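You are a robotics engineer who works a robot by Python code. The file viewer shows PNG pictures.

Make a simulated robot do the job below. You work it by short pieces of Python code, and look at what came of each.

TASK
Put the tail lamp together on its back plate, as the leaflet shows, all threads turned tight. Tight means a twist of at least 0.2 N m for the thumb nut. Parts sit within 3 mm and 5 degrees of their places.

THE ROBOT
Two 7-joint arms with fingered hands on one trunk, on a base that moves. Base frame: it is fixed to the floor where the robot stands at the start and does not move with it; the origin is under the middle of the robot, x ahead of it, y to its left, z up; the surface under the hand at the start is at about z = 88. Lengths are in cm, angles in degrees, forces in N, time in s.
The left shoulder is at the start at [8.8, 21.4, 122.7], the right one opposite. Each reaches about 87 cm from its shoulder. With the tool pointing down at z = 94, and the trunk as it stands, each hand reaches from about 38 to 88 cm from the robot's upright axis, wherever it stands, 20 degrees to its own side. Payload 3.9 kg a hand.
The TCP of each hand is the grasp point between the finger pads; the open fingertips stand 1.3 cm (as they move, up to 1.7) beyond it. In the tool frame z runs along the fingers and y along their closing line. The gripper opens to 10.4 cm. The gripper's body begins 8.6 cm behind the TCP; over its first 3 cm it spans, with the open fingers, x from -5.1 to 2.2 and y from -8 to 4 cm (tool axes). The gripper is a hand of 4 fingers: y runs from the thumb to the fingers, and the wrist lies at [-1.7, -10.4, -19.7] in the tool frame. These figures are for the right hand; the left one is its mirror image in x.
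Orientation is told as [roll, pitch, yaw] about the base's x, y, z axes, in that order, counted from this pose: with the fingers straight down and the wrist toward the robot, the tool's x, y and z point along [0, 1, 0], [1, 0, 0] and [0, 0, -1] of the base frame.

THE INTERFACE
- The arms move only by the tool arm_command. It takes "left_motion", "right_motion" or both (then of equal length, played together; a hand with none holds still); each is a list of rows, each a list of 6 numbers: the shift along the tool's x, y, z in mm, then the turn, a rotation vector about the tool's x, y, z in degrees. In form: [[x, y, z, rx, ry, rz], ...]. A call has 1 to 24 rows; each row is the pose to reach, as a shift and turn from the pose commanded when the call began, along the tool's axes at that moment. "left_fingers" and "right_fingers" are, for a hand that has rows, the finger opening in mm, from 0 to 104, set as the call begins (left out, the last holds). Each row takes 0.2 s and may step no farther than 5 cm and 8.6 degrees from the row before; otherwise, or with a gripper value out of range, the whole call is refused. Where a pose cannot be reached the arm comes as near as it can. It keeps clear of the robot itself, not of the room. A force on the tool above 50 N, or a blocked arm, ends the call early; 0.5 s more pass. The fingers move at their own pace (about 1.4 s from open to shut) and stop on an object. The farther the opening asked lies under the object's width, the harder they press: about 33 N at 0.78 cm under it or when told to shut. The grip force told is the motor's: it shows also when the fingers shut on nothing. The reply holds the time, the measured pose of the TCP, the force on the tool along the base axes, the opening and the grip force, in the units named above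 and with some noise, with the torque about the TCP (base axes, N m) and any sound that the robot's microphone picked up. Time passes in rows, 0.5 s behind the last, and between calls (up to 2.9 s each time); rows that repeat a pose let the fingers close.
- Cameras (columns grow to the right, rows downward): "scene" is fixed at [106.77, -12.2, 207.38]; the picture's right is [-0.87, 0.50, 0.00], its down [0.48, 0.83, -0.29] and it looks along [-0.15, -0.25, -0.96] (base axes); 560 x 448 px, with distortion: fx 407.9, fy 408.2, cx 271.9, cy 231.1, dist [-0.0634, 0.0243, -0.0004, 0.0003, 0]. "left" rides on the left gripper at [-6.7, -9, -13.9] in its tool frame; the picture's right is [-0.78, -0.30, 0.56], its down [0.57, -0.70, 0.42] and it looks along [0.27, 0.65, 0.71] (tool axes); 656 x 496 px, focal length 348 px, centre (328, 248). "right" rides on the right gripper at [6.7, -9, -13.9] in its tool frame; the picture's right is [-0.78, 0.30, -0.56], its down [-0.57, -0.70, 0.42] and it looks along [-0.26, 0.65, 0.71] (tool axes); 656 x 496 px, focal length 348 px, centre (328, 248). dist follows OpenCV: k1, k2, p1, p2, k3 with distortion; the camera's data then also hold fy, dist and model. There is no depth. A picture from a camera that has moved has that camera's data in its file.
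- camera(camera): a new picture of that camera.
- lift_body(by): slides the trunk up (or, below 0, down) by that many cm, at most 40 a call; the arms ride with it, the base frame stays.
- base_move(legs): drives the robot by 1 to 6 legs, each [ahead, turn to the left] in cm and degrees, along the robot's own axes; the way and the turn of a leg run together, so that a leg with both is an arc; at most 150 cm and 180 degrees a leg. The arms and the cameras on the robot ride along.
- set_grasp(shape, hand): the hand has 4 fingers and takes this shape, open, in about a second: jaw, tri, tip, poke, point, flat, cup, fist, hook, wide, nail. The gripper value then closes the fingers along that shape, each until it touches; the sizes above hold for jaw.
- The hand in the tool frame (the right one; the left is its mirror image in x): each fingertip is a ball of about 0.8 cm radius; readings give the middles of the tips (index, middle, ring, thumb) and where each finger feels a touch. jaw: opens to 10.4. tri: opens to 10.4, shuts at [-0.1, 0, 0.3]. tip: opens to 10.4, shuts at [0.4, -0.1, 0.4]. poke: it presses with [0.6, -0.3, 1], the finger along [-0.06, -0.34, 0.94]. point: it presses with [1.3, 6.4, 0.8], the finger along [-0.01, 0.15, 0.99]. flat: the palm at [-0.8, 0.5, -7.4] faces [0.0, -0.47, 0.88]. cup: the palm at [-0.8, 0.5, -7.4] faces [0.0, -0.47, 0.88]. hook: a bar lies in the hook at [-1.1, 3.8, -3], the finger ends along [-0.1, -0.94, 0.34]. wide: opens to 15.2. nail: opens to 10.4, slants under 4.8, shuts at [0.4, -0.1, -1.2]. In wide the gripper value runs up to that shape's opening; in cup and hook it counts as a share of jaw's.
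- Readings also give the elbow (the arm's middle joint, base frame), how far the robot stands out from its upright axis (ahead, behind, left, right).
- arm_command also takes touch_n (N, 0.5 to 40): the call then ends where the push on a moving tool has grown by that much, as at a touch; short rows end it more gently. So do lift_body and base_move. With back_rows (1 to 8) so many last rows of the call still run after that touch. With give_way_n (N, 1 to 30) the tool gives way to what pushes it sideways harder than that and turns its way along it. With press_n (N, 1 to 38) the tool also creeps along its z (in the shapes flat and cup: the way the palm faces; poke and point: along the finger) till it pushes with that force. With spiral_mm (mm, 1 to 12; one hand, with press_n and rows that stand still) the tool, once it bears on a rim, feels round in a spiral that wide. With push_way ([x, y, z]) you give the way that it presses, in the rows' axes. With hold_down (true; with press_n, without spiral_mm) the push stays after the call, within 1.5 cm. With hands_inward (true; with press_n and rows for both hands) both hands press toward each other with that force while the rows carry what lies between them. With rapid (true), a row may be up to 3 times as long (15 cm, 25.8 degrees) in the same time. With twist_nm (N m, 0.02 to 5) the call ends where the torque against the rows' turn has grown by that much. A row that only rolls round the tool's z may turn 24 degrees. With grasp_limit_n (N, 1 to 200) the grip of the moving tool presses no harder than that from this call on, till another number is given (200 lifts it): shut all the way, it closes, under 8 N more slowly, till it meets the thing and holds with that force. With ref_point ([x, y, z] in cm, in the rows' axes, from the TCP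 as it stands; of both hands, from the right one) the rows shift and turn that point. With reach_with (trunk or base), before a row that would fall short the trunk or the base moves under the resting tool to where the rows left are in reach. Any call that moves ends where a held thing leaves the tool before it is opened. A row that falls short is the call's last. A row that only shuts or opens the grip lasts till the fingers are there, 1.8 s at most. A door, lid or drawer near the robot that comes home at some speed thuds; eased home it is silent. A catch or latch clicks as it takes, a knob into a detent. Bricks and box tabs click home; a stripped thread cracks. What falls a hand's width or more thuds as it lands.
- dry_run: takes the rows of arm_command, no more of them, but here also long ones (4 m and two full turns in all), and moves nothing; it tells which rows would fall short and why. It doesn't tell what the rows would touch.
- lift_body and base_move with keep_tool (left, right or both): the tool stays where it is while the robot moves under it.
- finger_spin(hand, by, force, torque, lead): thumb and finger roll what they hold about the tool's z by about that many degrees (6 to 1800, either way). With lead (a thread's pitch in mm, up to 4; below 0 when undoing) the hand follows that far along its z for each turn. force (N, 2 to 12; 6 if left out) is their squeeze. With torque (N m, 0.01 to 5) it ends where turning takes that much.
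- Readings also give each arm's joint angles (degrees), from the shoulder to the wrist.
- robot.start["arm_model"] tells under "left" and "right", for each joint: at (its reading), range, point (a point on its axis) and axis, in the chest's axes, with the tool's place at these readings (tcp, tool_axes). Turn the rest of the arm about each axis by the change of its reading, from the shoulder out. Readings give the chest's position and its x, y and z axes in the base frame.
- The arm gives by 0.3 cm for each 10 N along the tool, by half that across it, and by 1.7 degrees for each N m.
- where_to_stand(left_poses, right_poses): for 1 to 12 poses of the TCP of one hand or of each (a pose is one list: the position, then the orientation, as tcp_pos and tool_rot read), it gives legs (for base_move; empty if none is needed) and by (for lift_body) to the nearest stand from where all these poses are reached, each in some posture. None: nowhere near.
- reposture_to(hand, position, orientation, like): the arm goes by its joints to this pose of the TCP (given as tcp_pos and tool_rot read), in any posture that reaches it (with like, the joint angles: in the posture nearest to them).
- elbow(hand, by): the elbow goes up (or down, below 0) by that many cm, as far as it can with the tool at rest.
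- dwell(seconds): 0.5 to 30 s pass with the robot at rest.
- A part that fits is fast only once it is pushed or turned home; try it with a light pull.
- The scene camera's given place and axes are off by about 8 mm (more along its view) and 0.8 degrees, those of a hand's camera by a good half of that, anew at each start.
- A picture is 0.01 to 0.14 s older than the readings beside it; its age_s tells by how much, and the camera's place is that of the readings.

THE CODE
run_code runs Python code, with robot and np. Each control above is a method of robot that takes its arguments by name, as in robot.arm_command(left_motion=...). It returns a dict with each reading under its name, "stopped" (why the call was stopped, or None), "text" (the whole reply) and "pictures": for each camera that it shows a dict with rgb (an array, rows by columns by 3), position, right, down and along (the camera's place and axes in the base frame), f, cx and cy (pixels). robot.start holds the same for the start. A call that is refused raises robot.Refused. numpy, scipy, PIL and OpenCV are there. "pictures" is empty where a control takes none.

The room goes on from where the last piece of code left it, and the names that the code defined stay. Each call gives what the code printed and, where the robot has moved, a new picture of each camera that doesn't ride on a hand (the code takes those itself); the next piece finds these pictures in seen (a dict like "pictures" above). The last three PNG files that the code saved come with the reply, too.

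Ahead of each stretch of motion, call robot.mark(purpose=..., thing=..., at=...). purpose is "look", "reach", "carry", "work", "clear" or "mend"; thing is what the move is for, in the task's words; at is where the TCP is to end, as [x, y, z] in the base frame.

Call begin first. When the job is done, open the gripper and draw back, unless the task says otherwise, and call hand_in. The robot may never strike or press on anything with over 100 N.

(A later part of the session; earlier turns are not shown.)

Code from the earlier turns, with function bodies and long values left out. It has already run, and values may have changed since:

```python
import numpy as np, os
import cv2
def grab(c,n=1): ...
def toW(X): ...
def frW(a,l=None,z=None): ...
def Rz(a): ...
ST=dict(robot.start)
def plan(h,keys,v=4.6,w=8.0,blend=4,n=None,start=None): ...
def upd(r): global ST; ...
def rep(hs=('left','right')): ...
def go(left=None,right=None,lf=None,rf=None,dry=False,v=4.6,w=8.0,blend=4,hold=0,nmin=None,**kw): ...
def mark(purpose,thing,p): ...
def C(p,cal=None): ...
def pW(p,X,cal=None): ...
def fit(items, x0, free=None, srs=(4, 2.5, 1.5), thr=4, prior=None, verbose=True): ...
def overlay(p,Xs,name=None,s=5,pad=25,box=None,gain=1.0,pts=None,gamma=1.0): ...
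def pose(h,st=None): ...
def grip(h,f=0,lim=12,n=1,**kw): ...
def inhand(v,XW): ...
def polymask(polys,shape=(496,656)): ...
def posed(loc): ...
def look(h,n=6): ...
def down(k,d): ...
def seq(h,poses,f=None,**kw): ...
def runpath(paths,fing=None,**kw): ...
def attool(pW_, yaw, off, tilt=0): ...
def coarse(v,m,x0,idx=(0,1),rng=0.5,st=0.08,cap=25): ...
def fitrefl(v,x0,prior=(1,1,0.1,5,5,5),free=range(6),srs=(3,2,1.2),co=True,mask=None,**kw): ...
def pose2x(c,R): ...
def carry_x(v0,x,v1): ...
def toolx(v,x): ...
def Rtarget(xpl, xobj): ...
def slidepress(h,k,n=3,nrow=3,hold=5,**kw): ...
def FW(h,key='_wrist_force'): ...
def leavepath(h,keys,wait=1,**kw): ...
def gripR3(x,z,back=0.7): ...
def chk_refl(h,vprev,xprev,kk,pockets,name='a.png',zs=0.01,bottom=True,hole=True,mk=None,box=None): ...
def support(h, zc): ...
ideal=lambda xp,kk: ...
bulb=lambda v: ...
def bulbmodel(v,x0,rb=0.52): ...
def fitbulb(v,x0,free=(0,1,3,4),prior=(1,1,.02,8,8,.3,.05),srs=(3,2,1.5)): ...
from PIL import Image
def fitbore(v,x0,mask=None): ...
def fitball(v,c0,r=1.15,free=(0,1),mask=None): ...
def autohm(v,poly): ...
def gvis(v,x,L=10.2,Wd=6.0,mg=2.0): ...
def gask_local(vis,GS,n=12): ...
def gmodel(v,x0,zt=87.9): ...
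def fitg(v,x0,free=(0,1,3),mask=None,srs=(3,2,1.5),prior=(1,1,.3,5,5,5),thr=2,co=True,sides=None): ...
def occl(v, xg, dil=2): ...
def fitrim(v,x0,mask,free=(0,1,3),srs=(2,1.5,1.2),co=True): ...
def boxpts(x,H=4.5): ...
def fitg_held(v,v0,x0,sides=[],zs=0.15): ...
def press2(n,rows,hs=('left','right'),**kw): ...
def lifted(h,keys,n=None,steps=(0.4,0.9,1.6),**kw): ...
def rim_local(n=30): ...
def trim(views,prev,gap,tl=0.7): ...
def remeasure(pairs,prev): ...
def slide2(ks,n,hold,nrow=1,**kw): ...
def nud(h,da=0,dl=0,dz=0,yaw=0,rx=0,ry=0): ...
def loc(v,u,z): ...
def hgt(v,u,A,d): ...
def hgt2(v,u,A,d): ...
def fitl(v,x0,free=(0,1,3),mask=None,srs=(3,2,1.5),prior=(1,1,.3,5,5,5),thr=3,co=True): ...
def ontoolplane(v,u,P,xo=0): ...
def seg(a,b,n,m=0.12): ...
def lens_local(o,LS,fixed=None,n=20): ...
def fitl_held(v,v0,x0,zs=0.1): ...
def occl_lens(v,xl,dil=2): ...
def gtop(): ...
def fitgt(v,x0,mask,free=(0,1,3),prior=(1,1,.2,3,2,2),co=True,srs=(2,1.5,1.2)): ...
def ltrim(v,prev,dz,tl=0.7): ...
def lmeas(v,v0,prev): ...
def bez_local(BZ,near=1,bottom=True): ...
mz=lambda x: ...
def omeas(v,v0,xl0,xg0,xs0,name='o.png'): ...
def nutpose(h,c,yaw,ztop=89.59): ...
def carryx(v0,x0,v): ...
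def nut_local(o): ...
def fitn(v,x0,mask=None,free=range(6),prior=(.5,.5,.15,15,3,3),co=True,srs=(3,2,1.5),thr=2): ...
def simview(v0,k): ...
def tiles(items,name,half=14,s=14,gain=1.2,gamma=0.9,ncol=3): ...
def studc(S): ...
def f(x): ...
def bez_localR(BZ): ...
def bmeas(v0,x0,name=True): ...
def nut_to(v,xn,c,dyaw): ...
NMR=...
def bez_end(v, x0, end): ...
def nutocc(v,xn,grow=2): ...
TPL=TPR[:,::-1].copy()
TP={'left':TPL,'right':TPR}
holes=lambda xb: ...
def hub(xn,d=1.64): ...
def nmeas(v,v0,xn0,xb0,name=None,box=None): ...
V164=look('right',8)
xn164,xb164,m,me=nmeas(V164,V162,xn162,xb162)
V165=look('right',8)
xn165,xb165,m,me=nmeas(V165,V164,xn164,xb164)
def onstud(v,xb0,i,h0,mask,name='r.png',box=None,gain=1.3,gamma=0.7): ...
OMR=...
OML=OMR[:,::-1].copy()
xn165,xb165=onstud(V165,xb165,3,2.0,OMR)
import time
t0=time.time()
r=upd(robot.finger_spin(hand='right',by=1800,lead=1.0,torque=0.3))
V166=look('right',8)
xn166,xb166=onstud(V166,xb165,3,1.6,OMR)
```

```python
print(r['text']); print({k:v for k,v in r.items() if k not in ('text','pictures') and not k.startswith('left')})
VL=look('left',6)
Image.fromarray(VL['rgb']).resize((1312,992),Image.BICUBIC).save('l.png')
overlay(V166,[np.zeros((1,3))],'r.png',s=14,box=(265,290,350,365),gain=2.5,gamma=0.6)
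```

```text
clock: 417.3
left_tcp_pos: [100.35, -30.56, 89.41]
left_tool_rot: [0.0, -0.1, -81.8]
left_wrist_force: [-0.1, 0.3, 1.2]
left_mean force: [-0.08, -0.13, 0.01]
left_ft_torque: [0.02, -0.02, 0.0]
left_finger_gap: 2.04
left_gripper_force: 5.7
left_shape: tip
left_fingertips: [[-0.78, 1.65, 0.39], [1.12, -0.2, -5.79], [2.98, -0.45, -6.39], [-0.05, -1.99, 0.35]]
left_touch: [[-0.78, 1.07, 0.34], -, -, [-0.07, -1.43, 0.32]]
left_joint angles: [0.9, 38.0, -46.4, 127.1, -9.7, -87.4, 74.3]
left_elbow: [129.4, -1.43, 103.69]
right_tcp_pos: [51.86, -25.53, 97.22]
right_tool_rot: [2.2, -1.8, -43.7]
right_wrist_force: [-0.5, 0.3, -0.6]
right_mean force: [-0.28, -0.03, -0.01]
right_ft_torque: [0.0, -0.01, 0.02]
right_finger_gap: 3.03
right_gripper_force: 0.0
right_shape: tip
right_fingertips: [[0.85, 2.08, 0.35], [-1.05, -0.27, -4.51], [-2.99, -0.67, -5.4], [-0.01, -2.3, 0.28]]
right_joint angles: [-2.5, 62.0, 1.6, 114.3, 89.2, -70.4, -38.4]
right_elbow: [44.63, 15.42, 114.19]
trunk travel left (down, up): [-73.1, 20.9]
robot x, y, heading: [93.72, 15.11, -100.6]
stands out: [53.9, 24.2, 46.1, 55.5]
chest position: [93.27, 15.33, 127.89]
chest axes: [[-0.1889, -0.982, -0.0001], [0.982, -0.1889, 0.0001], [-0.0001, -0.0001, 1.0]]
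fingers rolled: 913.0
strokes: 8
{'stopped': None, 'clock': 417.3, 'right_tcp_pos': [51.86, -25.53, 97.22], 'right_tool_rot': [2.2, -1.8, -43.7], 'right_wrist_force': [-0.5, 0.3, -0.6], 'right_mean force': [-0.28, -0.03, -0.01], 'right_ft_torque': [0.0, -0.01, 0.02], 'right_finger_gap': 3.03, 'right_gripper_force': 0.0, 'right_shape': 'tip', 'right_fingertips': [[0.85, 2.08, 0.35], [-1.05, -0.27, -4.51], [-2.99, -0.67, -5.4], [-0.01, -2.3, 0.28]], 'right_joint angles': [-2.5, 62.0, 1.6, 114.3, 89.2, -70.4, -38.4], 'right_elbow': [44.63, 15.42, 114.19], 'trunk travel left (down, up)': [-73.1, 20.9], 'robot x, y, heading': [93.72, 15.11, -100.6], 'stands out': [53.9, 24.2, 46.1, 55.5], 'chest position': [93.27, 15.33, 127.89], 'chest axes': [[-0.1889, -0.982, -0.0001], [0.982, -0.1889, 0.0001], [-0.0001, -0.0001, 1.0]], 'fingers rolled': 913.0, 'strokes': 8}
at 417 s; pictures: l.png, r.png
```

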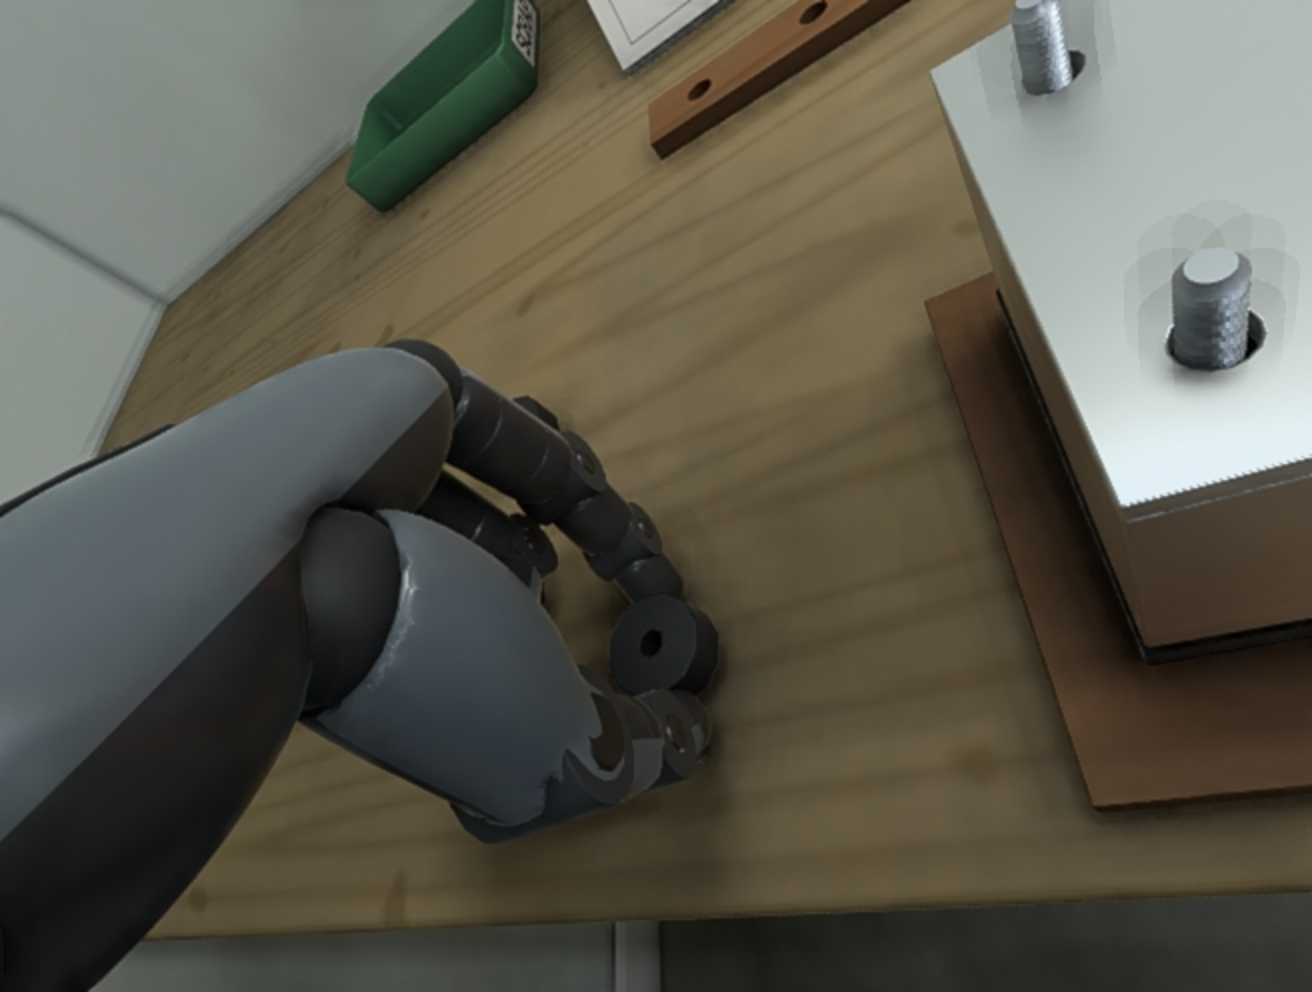

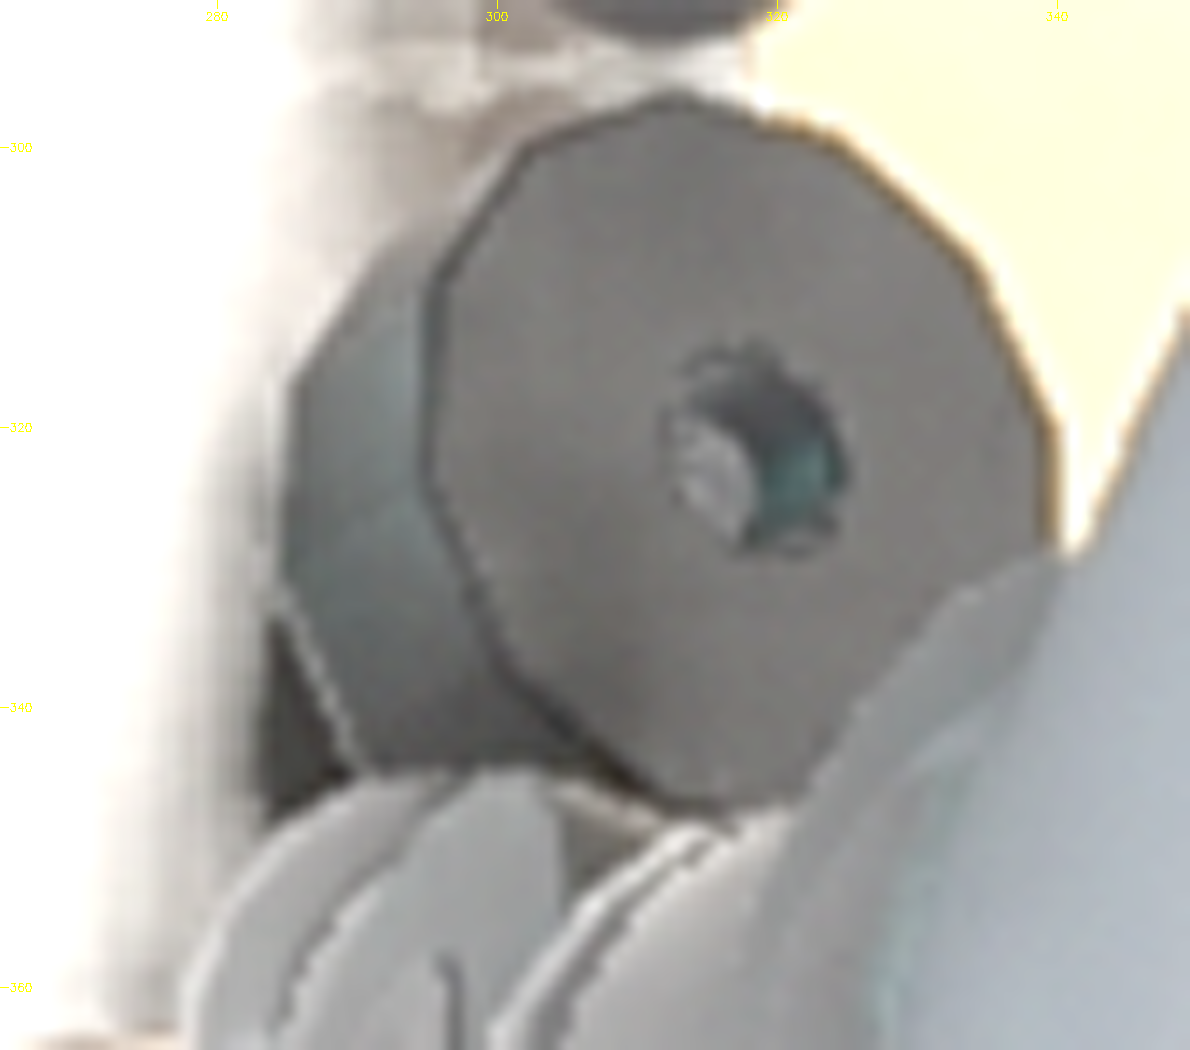

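```python
def pinchpose(h,v,xn,yaw,zt=-0.12):
    s=1 if h=='right' else -1
    return attool(xn[:3],yaw,(s*0.42,-0.12,zt))
def turnrows(h,c,degs):
    # poses that turn the hand clockwise (seen from above) about the upright line through c (W)
    p,R=pose(h); cb=frW(*c); return [(cb+Rz(-d)@(p-cb),Rz(-d)@R) for d in degs]
cN=np.array([3.21,-18.24,97.25])
k=pinchpose('right',V166,cN,62)
mark('work','thumb nut',k)
go(right=[k],nmin=2); 
grip('right',0,20); rep('right')
V167=look('right',6); xn167,xb167=onstud(V167,xb166,3,1.8,NMR,name='o.png')
```

```text
t 419.5 stopped None
right W [  3.43 -18.39  97.17] rpy [ 0.15 -0.02 61.83] F [1.1, 2.8, -0.3] T [-0.02, 0.0, -0.02] gap 2.22 grip 19.9
   q [0.2, 62.7, -0.5, 113.1, 88.9, -72.1, -42.5] elbow [-34.89 -32.95 114.73] tips [[0.78, 1.65, 0.35], [-1.12, -0.32, -5.22], [-3.01, -0.71, -6.01], [-0.33, -1.76, 0.15]]
left_mean force: [0.18, 0.15, -0.02]
left_touch: [[-0.85, 1.16, 0.34], -, -, [0.06, -1.37, 0.35]]
right_mean force: [0.18, 0.68, -0.01]
right_touch: [[0.79, 1.21, 0.33], -, -, [-0.28, -1.2, 0.2]]
right joints allow a turn about the tool's z of: [130.0, -160.0]
fit [0.639, 0.377, 95.565, -90.319, 0.267, 0.476] n [383] med px 0.17
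fit [3.128, -18.333, 97.375, 0.404, 0.0, 0.0] n [53] med px 0.35
fit [3.196, -18.29, 97.27, 13.829, 0.0, 0.0] n [56] med px 0.21
fit [3.195, -18.291, 97.271, 13.866, 0.0, 0.0] n [56] med px 0.23
nut [  3.2  -18.29  97.27  13.83   0.     0.  ] hole [  3.13 -18.26  95.46] top over bezel: by size 1.81, by axis 1.87 side [ 0.03 -0.05] in hand [[ 0.26 -0.03 -0.1 ]]
at 419 s; pictures: scene, o.png
```

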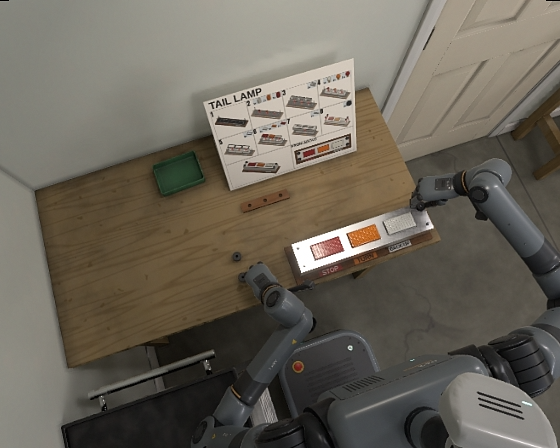

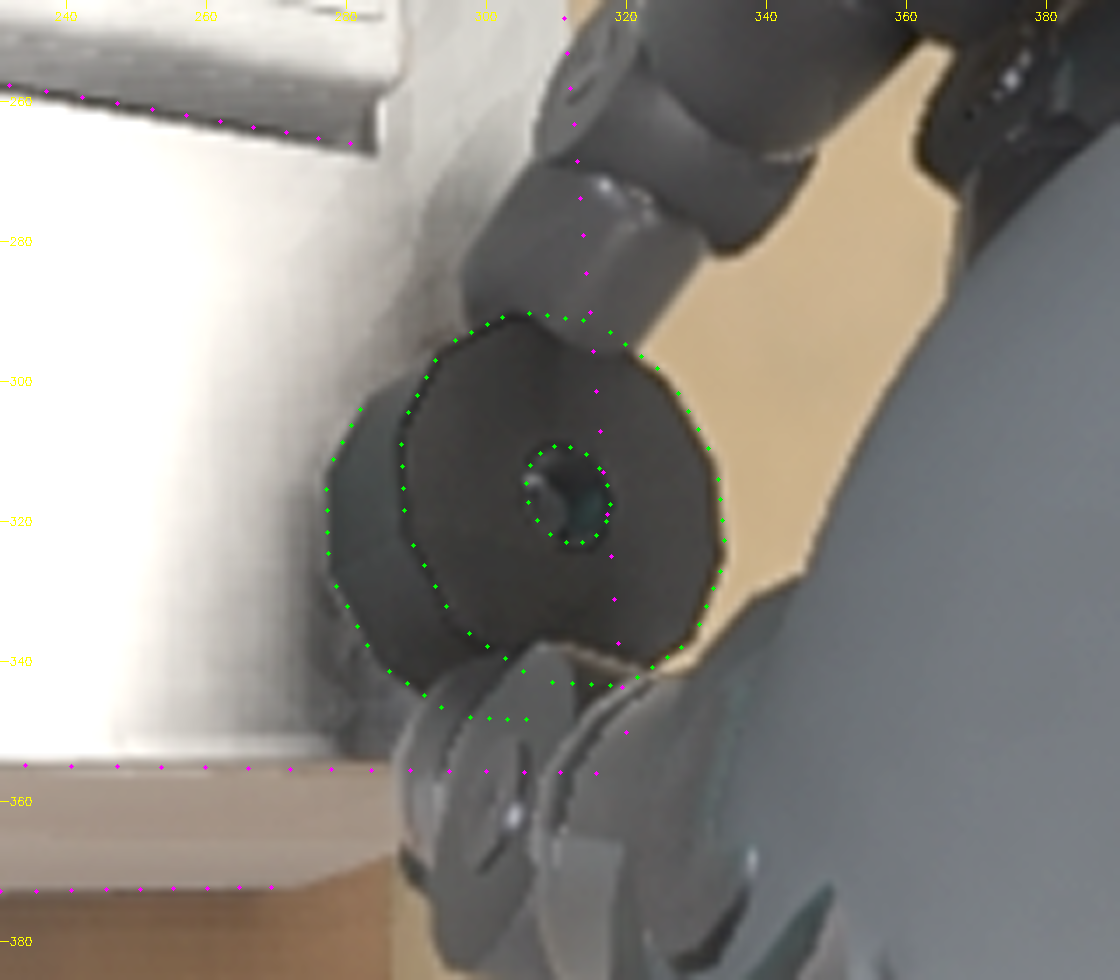

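```python
c=xn167[:3]
ps=turnrows('right',c,np.arange(1,13)*4.0)
mark('work','thumb nut',ps[-1])
seq('right',ps,twist_nm=0.3); rep('right')
V168=look('right',6); xn168,xb168=onstud(V168,xb167,3,1.8,NMR,name='o.png')
```

```text
t 422.2 stopped None
right W [  3.46 -18.59  97.14] rpy [-0.2  -0.06 14.05] F [-2.9, 3.0, -0.6] T [0.04, -0.01, 0.02] gap 2.03 grip 20.2
   q [-12.0, 56.9, -1.1, 128.3, 46.3, -63.5, 16.2] elbow [-39.89 -31.55 111.55] tips [[0.86, 1.61, 0.44], [-1.08, -0.14, -5.74], [-3.04, -0.47, -6.55], [-0.14, -1.94, 0.26]]
left_touch: [[-0.82, 1.09, 0.4], -, -, [0.0, -1.42, 0.26]]
right_touch: [[0.79, 1.09, 0.37], -, -, [-0.05, -1.29, 0.37]]
right joints allow a turn about the tool's z of: [80.0, -200.0]
fit [0.828, 0.31, 95.447, -90.635, 0.02, 0.254] n [175] med px 0.38
fit [3.324, -18.319, 97.164, -5.099, 0.0, 0.0] n [57] med px 0.12
fit [3.305, -18.307, 97.195, 5.006, 0.0, 0.0] n [57] med px 0.29
fit [3.344, -18.318, 97.145, 24.72, 0.0, 0.0] n [57] med px 0.15
nut [  3.34 -18.32  97.14  24.72   0.     0.  ] hole [  3.22 -18.34  95.43] top over bezel: by size 1.71, by axis 1.86 side [0.02 0.06] in hand [[ 0.29 -0.04 -0.01]]
at 422 s; pictures: scene, o.png
```

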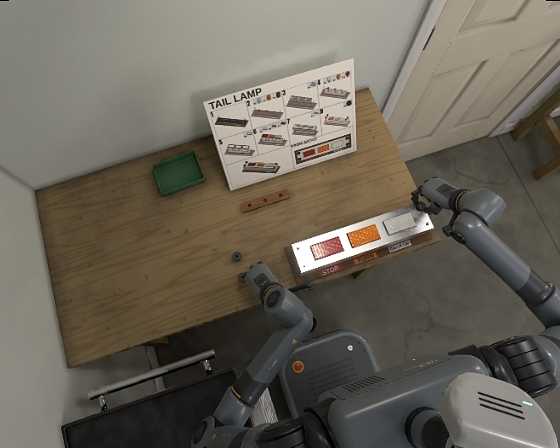

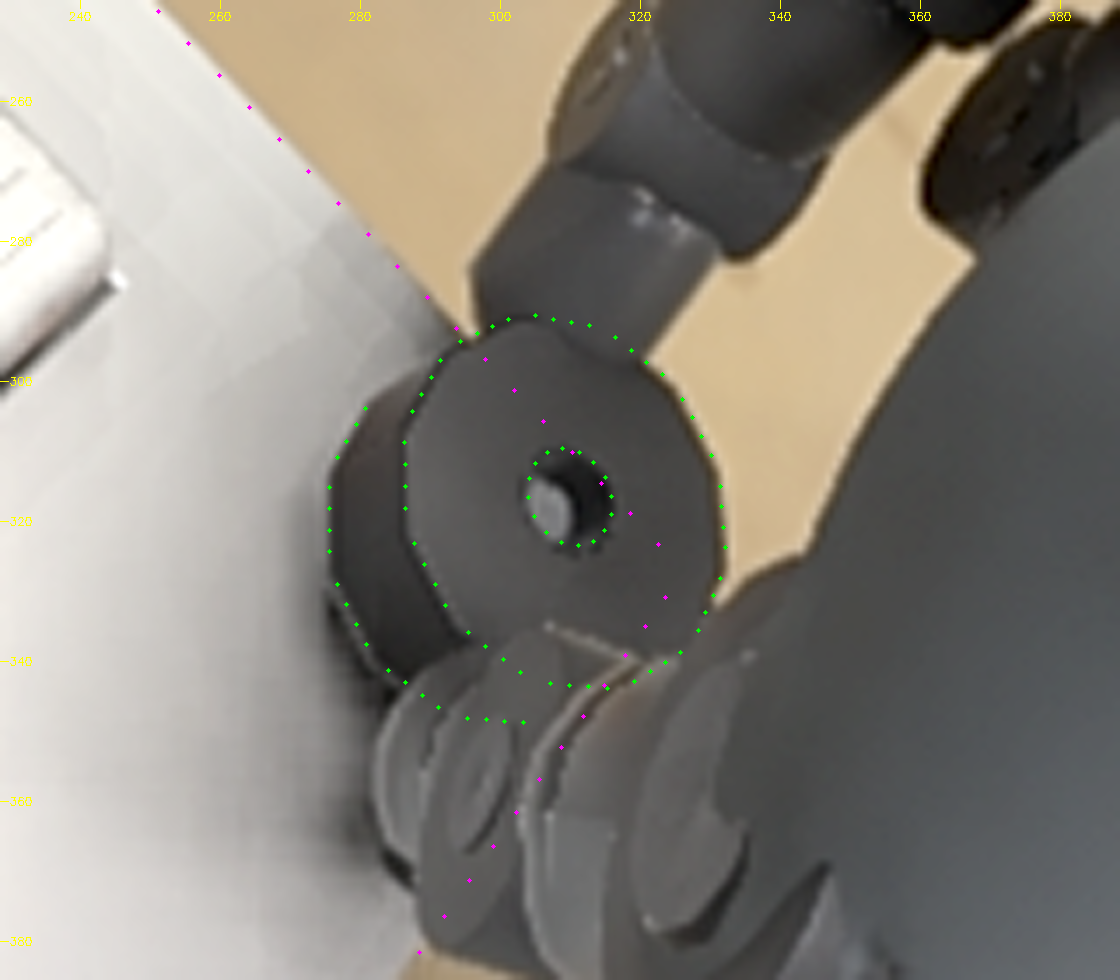

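```python
mark('work','thumb nut',down(pose('right'),0.2))
r=upd(robot.finger_spin(hand='right',by=1080,lead=1.0,torque=0.3)); rep('right')
V169=look('right',8)
xn169,xb169=onstud(V169,xb168,3,1.6,OMR)
```

```text
t 494.4 stopped the grip shut on nothing
right W [  2.97 -17.06  97.03] rpy [ 1.2   0.39 29.4 ] F [4.7, 4.9, -0.8] T [0.03, -0.01, -0.05] gap 0.04 grip 8.8
   q [-10.6, 68.0, -2.9, 126.2, 64.7, -55.5, 2.2] elbow [-38.81 -34.06 116.76] tips [[0.6, -0.54, 0.11], [-1.08, -0.14, -5.74], [-2.9, -0.49, -6.38], [0.07, -1.79, 0.18]]
left_mean force: [0.08, 0.03, -0.12]
left_touch: [[-0.74, 1.06, 0.45], -, -, [-0.04, -1.43, 0.33]]
right_mean force: [1.77, 2.43, -0.05]
right_touch: [[0.1, -0.72, 0.12], -, -, [-0.16, -1.37, 0.22]]
fingers rolled: 562.0
strokes: 8
stopped: the grip shut on nothing
fit [0.802, 0.336, 95.902, -90.032, 2.008, 0.614] n [249] med px 0.37
fit [2.953, -18.235, 97.362, -8.623, 0.0, 0.0] n [27] med px 0.45
fit [3.105, -18.129, 97.624, 22.457, 0.0, 0.0] n [25] med px 0.80
fit [3.471, -18.379, 96.543, 18.142, 0.0, 0.0] n [25] med px 0.41
nut [  3.47 -18.38  96.54  18.14   0.     0.  ] hole [  3.39 -18.27  95.22] top over bezel: by size 1.32, by axis 1.46 side [-0.02 -0.08] in hand [[-1.41 -0.21  0.46]]
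at 494 s; pictures: scene, r.png
```

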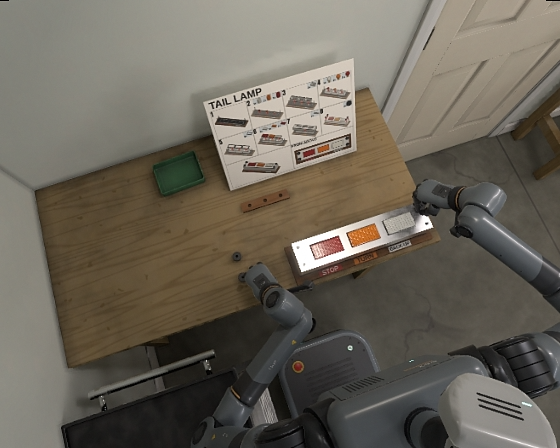

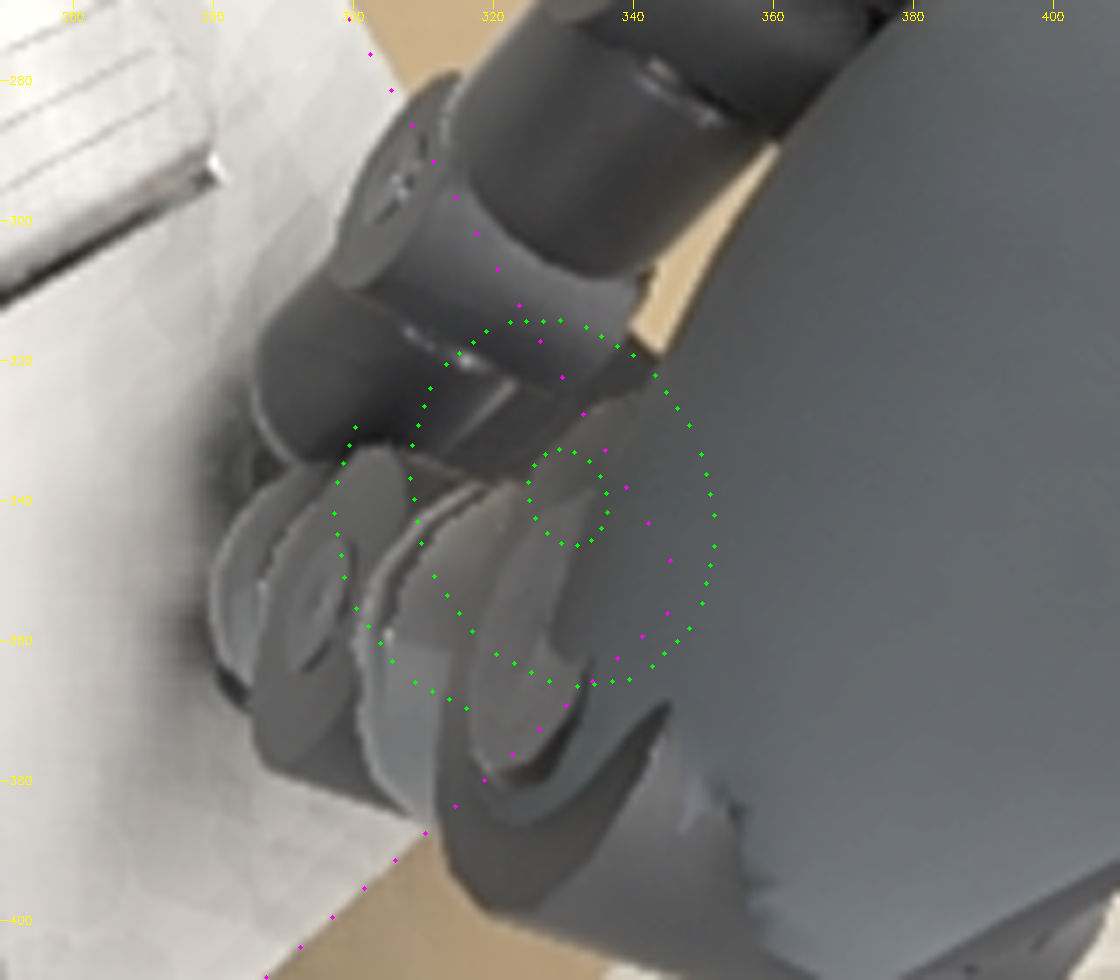

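```python
Image.fromarray(V169['rgb']).resize((1312,992),Image.BICUBIC).save('r.png')
VL2=look('left',6); d=np.abs(VL2['rgb'].astype(float)-VL['rgb']).sum(2); Image.fromarray(np.clip(d*3,0,255).astype(np.uint8)).resize((984,744)).save('o.png')
print(inhand(V169,np.array([3.3,-18.3,97.1])))
```

```text
[[-1.25 -0.32 -0.1 ]]
at 494 s; pictures: r.png, o.png
```

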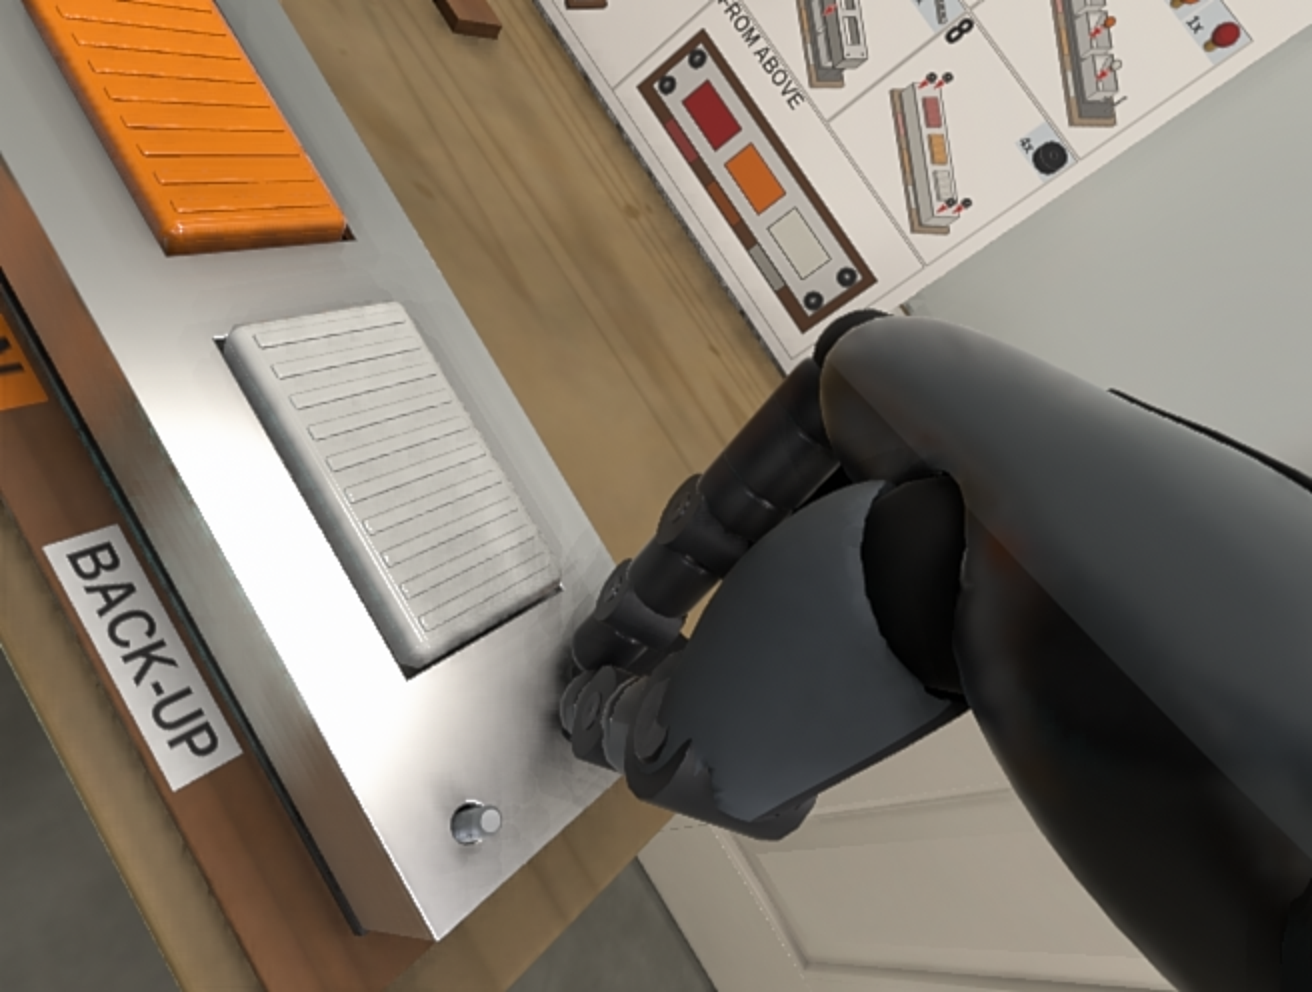

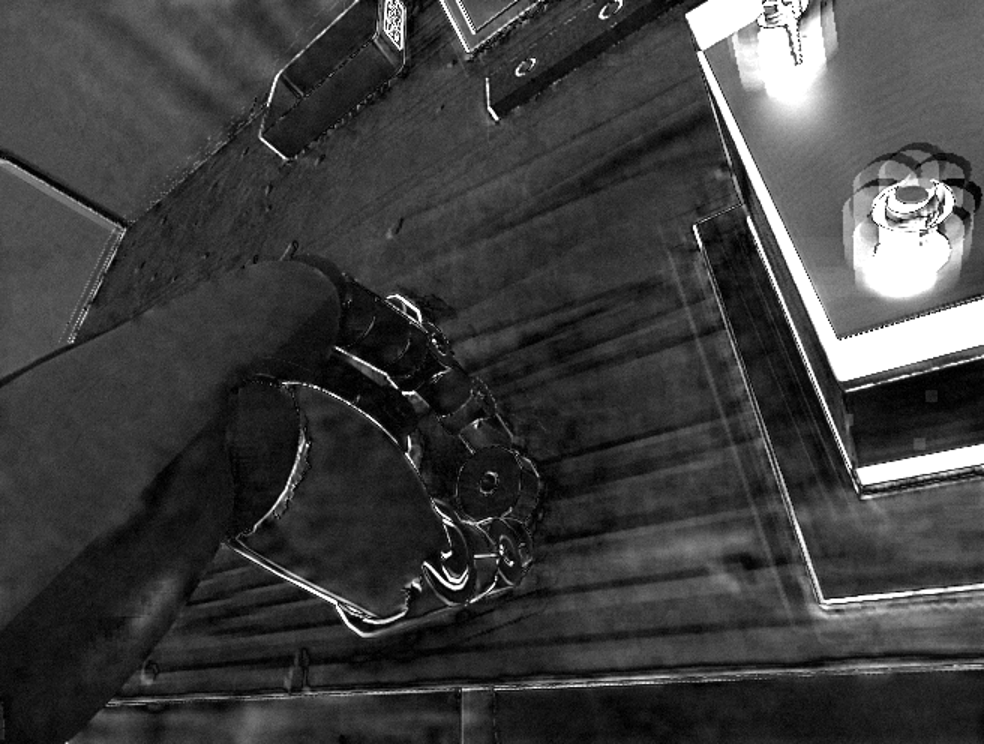

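```python
Image.fromarray(VL2['rgb']).resize((1312,992),Image.BICUBIC).save('l.png')
sc=grab('scene',6); Image.fromarray(cv2.resize(sc['rgb'][180:310,260:460],None,fx=6,fy=6,interpolation=cv2.INTER_CUBIC)).save('s.png')
for v,x0 in ((VL,[0.65,0.45,95.4,-90.2,0,0]),(VL2,[0.65,0.45,95.8,-90.2,1.2,0])):
    v['mask']=TPL|polymask([[(290,280),(370,280),(370,400),(290,400)]]); me=posed(bez_end(v,x0,1)); x0=coarse(v,me,x0,idx=(2,1),rng=0.6,st=0.05)
    x=fit([(v,me)],x0,free=range(6),srs=(4,3,2,1.5),thr=3,prior=(.3,.3,.4,.3,1,.5)); print(holes(x).round(2).tolist())
overlay(VL2,[me(x)[0]],'o.png',s=3,box=(440,0,656,350))
```

```text
fit [0.755, 0.165, 95.496, -90.066, -0.008, 0.402] n [40] med px 0.13
[[-1.82, 18.79, 95.51], [3.38, 18.78, 95.48], [-1.87, -18.45, 95.52], [3.33, -18.46, 95.48]]
fit [0.723, 0.404, 95.939, -89.875, 1.782, 0.06] n [36] med px 0.11
[[-1.92, 19.01, 96.52], [3.28, 19.02, 96.52], [-1.84, -18.21, 95.36], [3.36, -18.2, 95.36]]
at 494 s; pictures: l.png, s.png, o.png
```

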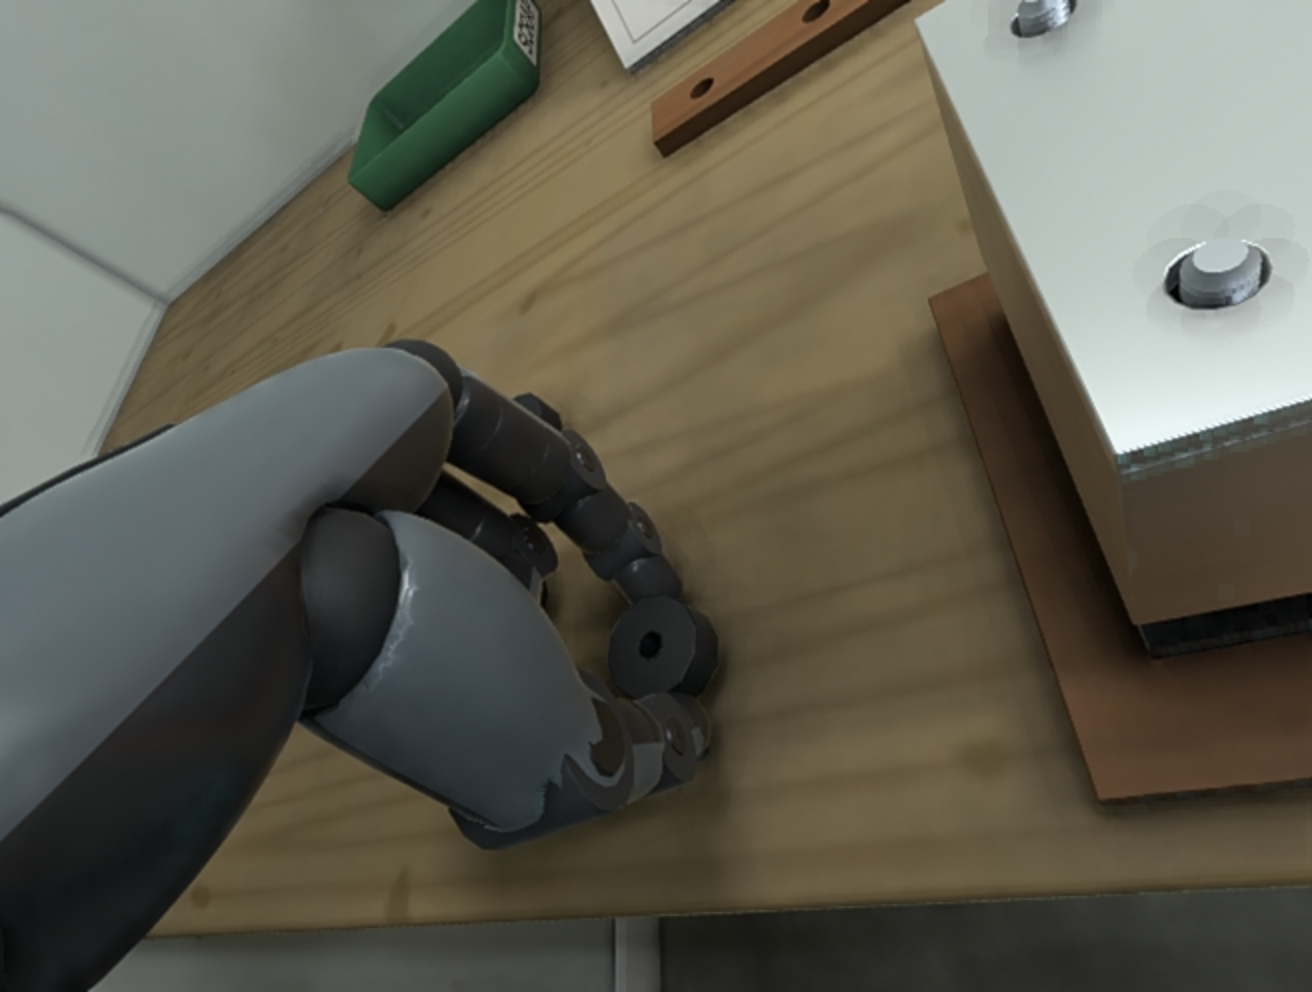

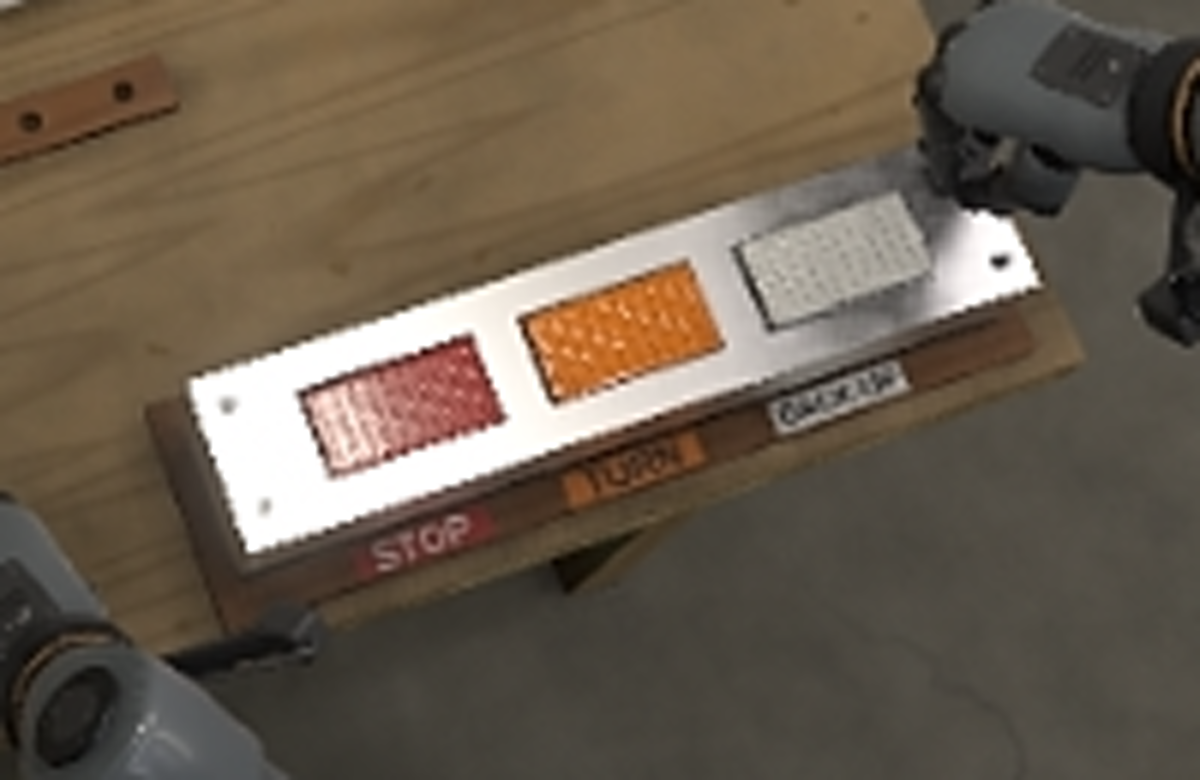

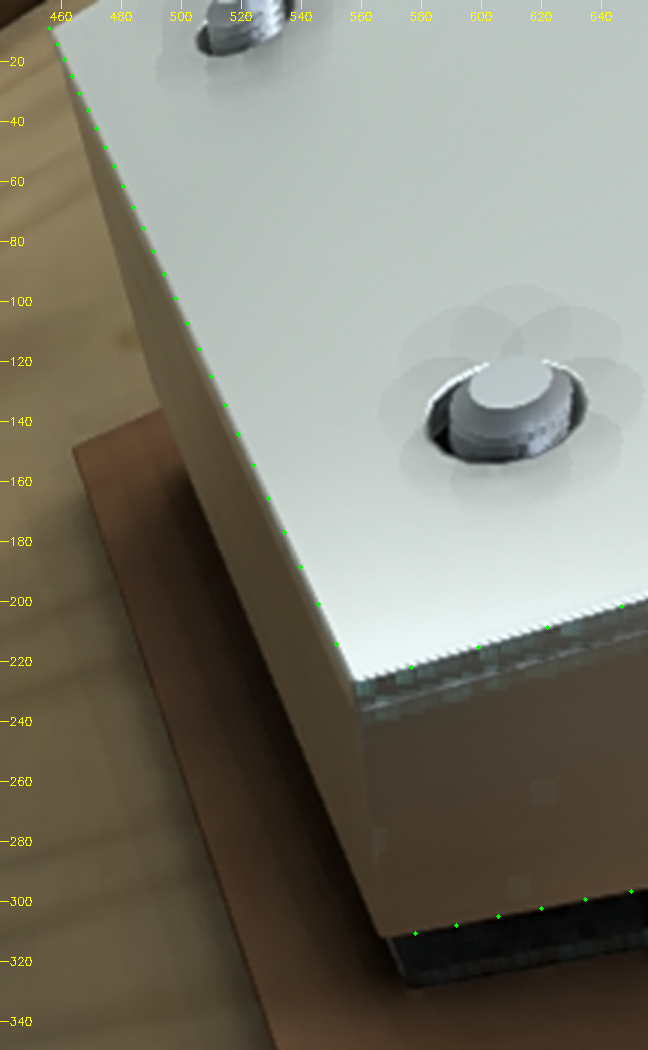

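```python
cN=np.array([3.33,-18.28,97.1])
k=pinchpose('right',V169,cN,29)
mark('mend','thumb nut',k)
p0=pose('right')
path=[p0]*3+plan('right',[k],n=3)+[k]
runpath({'right':path},{'right':38}); rep('right')
V170=look('right',8)
xb0=np.array([0.75,0.38,95.93,-90.1,1.9,0.3])
xn170,xb170=onstud(V170,xb0,3,1.7,OMR)
overlay(V170,[np.zeros((1,3))],'o.png',s=14,box=(265,280,350,360),gain=2.0,gamma=0.7)
```

```text
t 497.3 stopped None
right W [  3.94 -18.63  97.25] rpy [ 0.16  0.08 28.99] F [0.6, 0.2, -0.7] T [-0.02, 0.0, -0.02] gap 3.86 grip 0.0
   q [-10.1, 68.3, -2.2, 124.1, 65.7, -55.0, 0.3] elbow [-38.39 -34.18 117.1 ] tips [[0.84, 2.44, 0.38], [-1.1, -0.23, -4.63], [-3.03, -0.67, -5.36], [-0.01, -2.89, 0.3]]
left_touch: [[-0.81, 1.07, 0.44], -, -, [0.04, -1.26, 0.32]]
right joints allow a turn about the tool's z of: [100.0, -190.0]
fit [0.792, 0.318, 96.05, -89.954, 1.53, 0.365] n [214] med px 0.16
fit [3.264, -18.287, 97.252, 3.627, 0.0, 0.0] n [76] med px 0.18
fit [3.261, -18.286, 97.255, 3.688, 0.0, 0.0] n [76] med px 0.18
fit [3.235, -18.283, 97.294, 20.52, 0.0, 0.0] n [73] med px 0.28
nut [  3.26 -18.29  97.25   3.63   0.     0.  ] hole [  3.41 -18.29  95.54] top over bezel: by size 1.72, by axis 1.51 side [-0.   -0.01] in hand [[ 0.63 -0.42  0.  ]]
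at 497 s; pictures: scene, r.png, o.png
```

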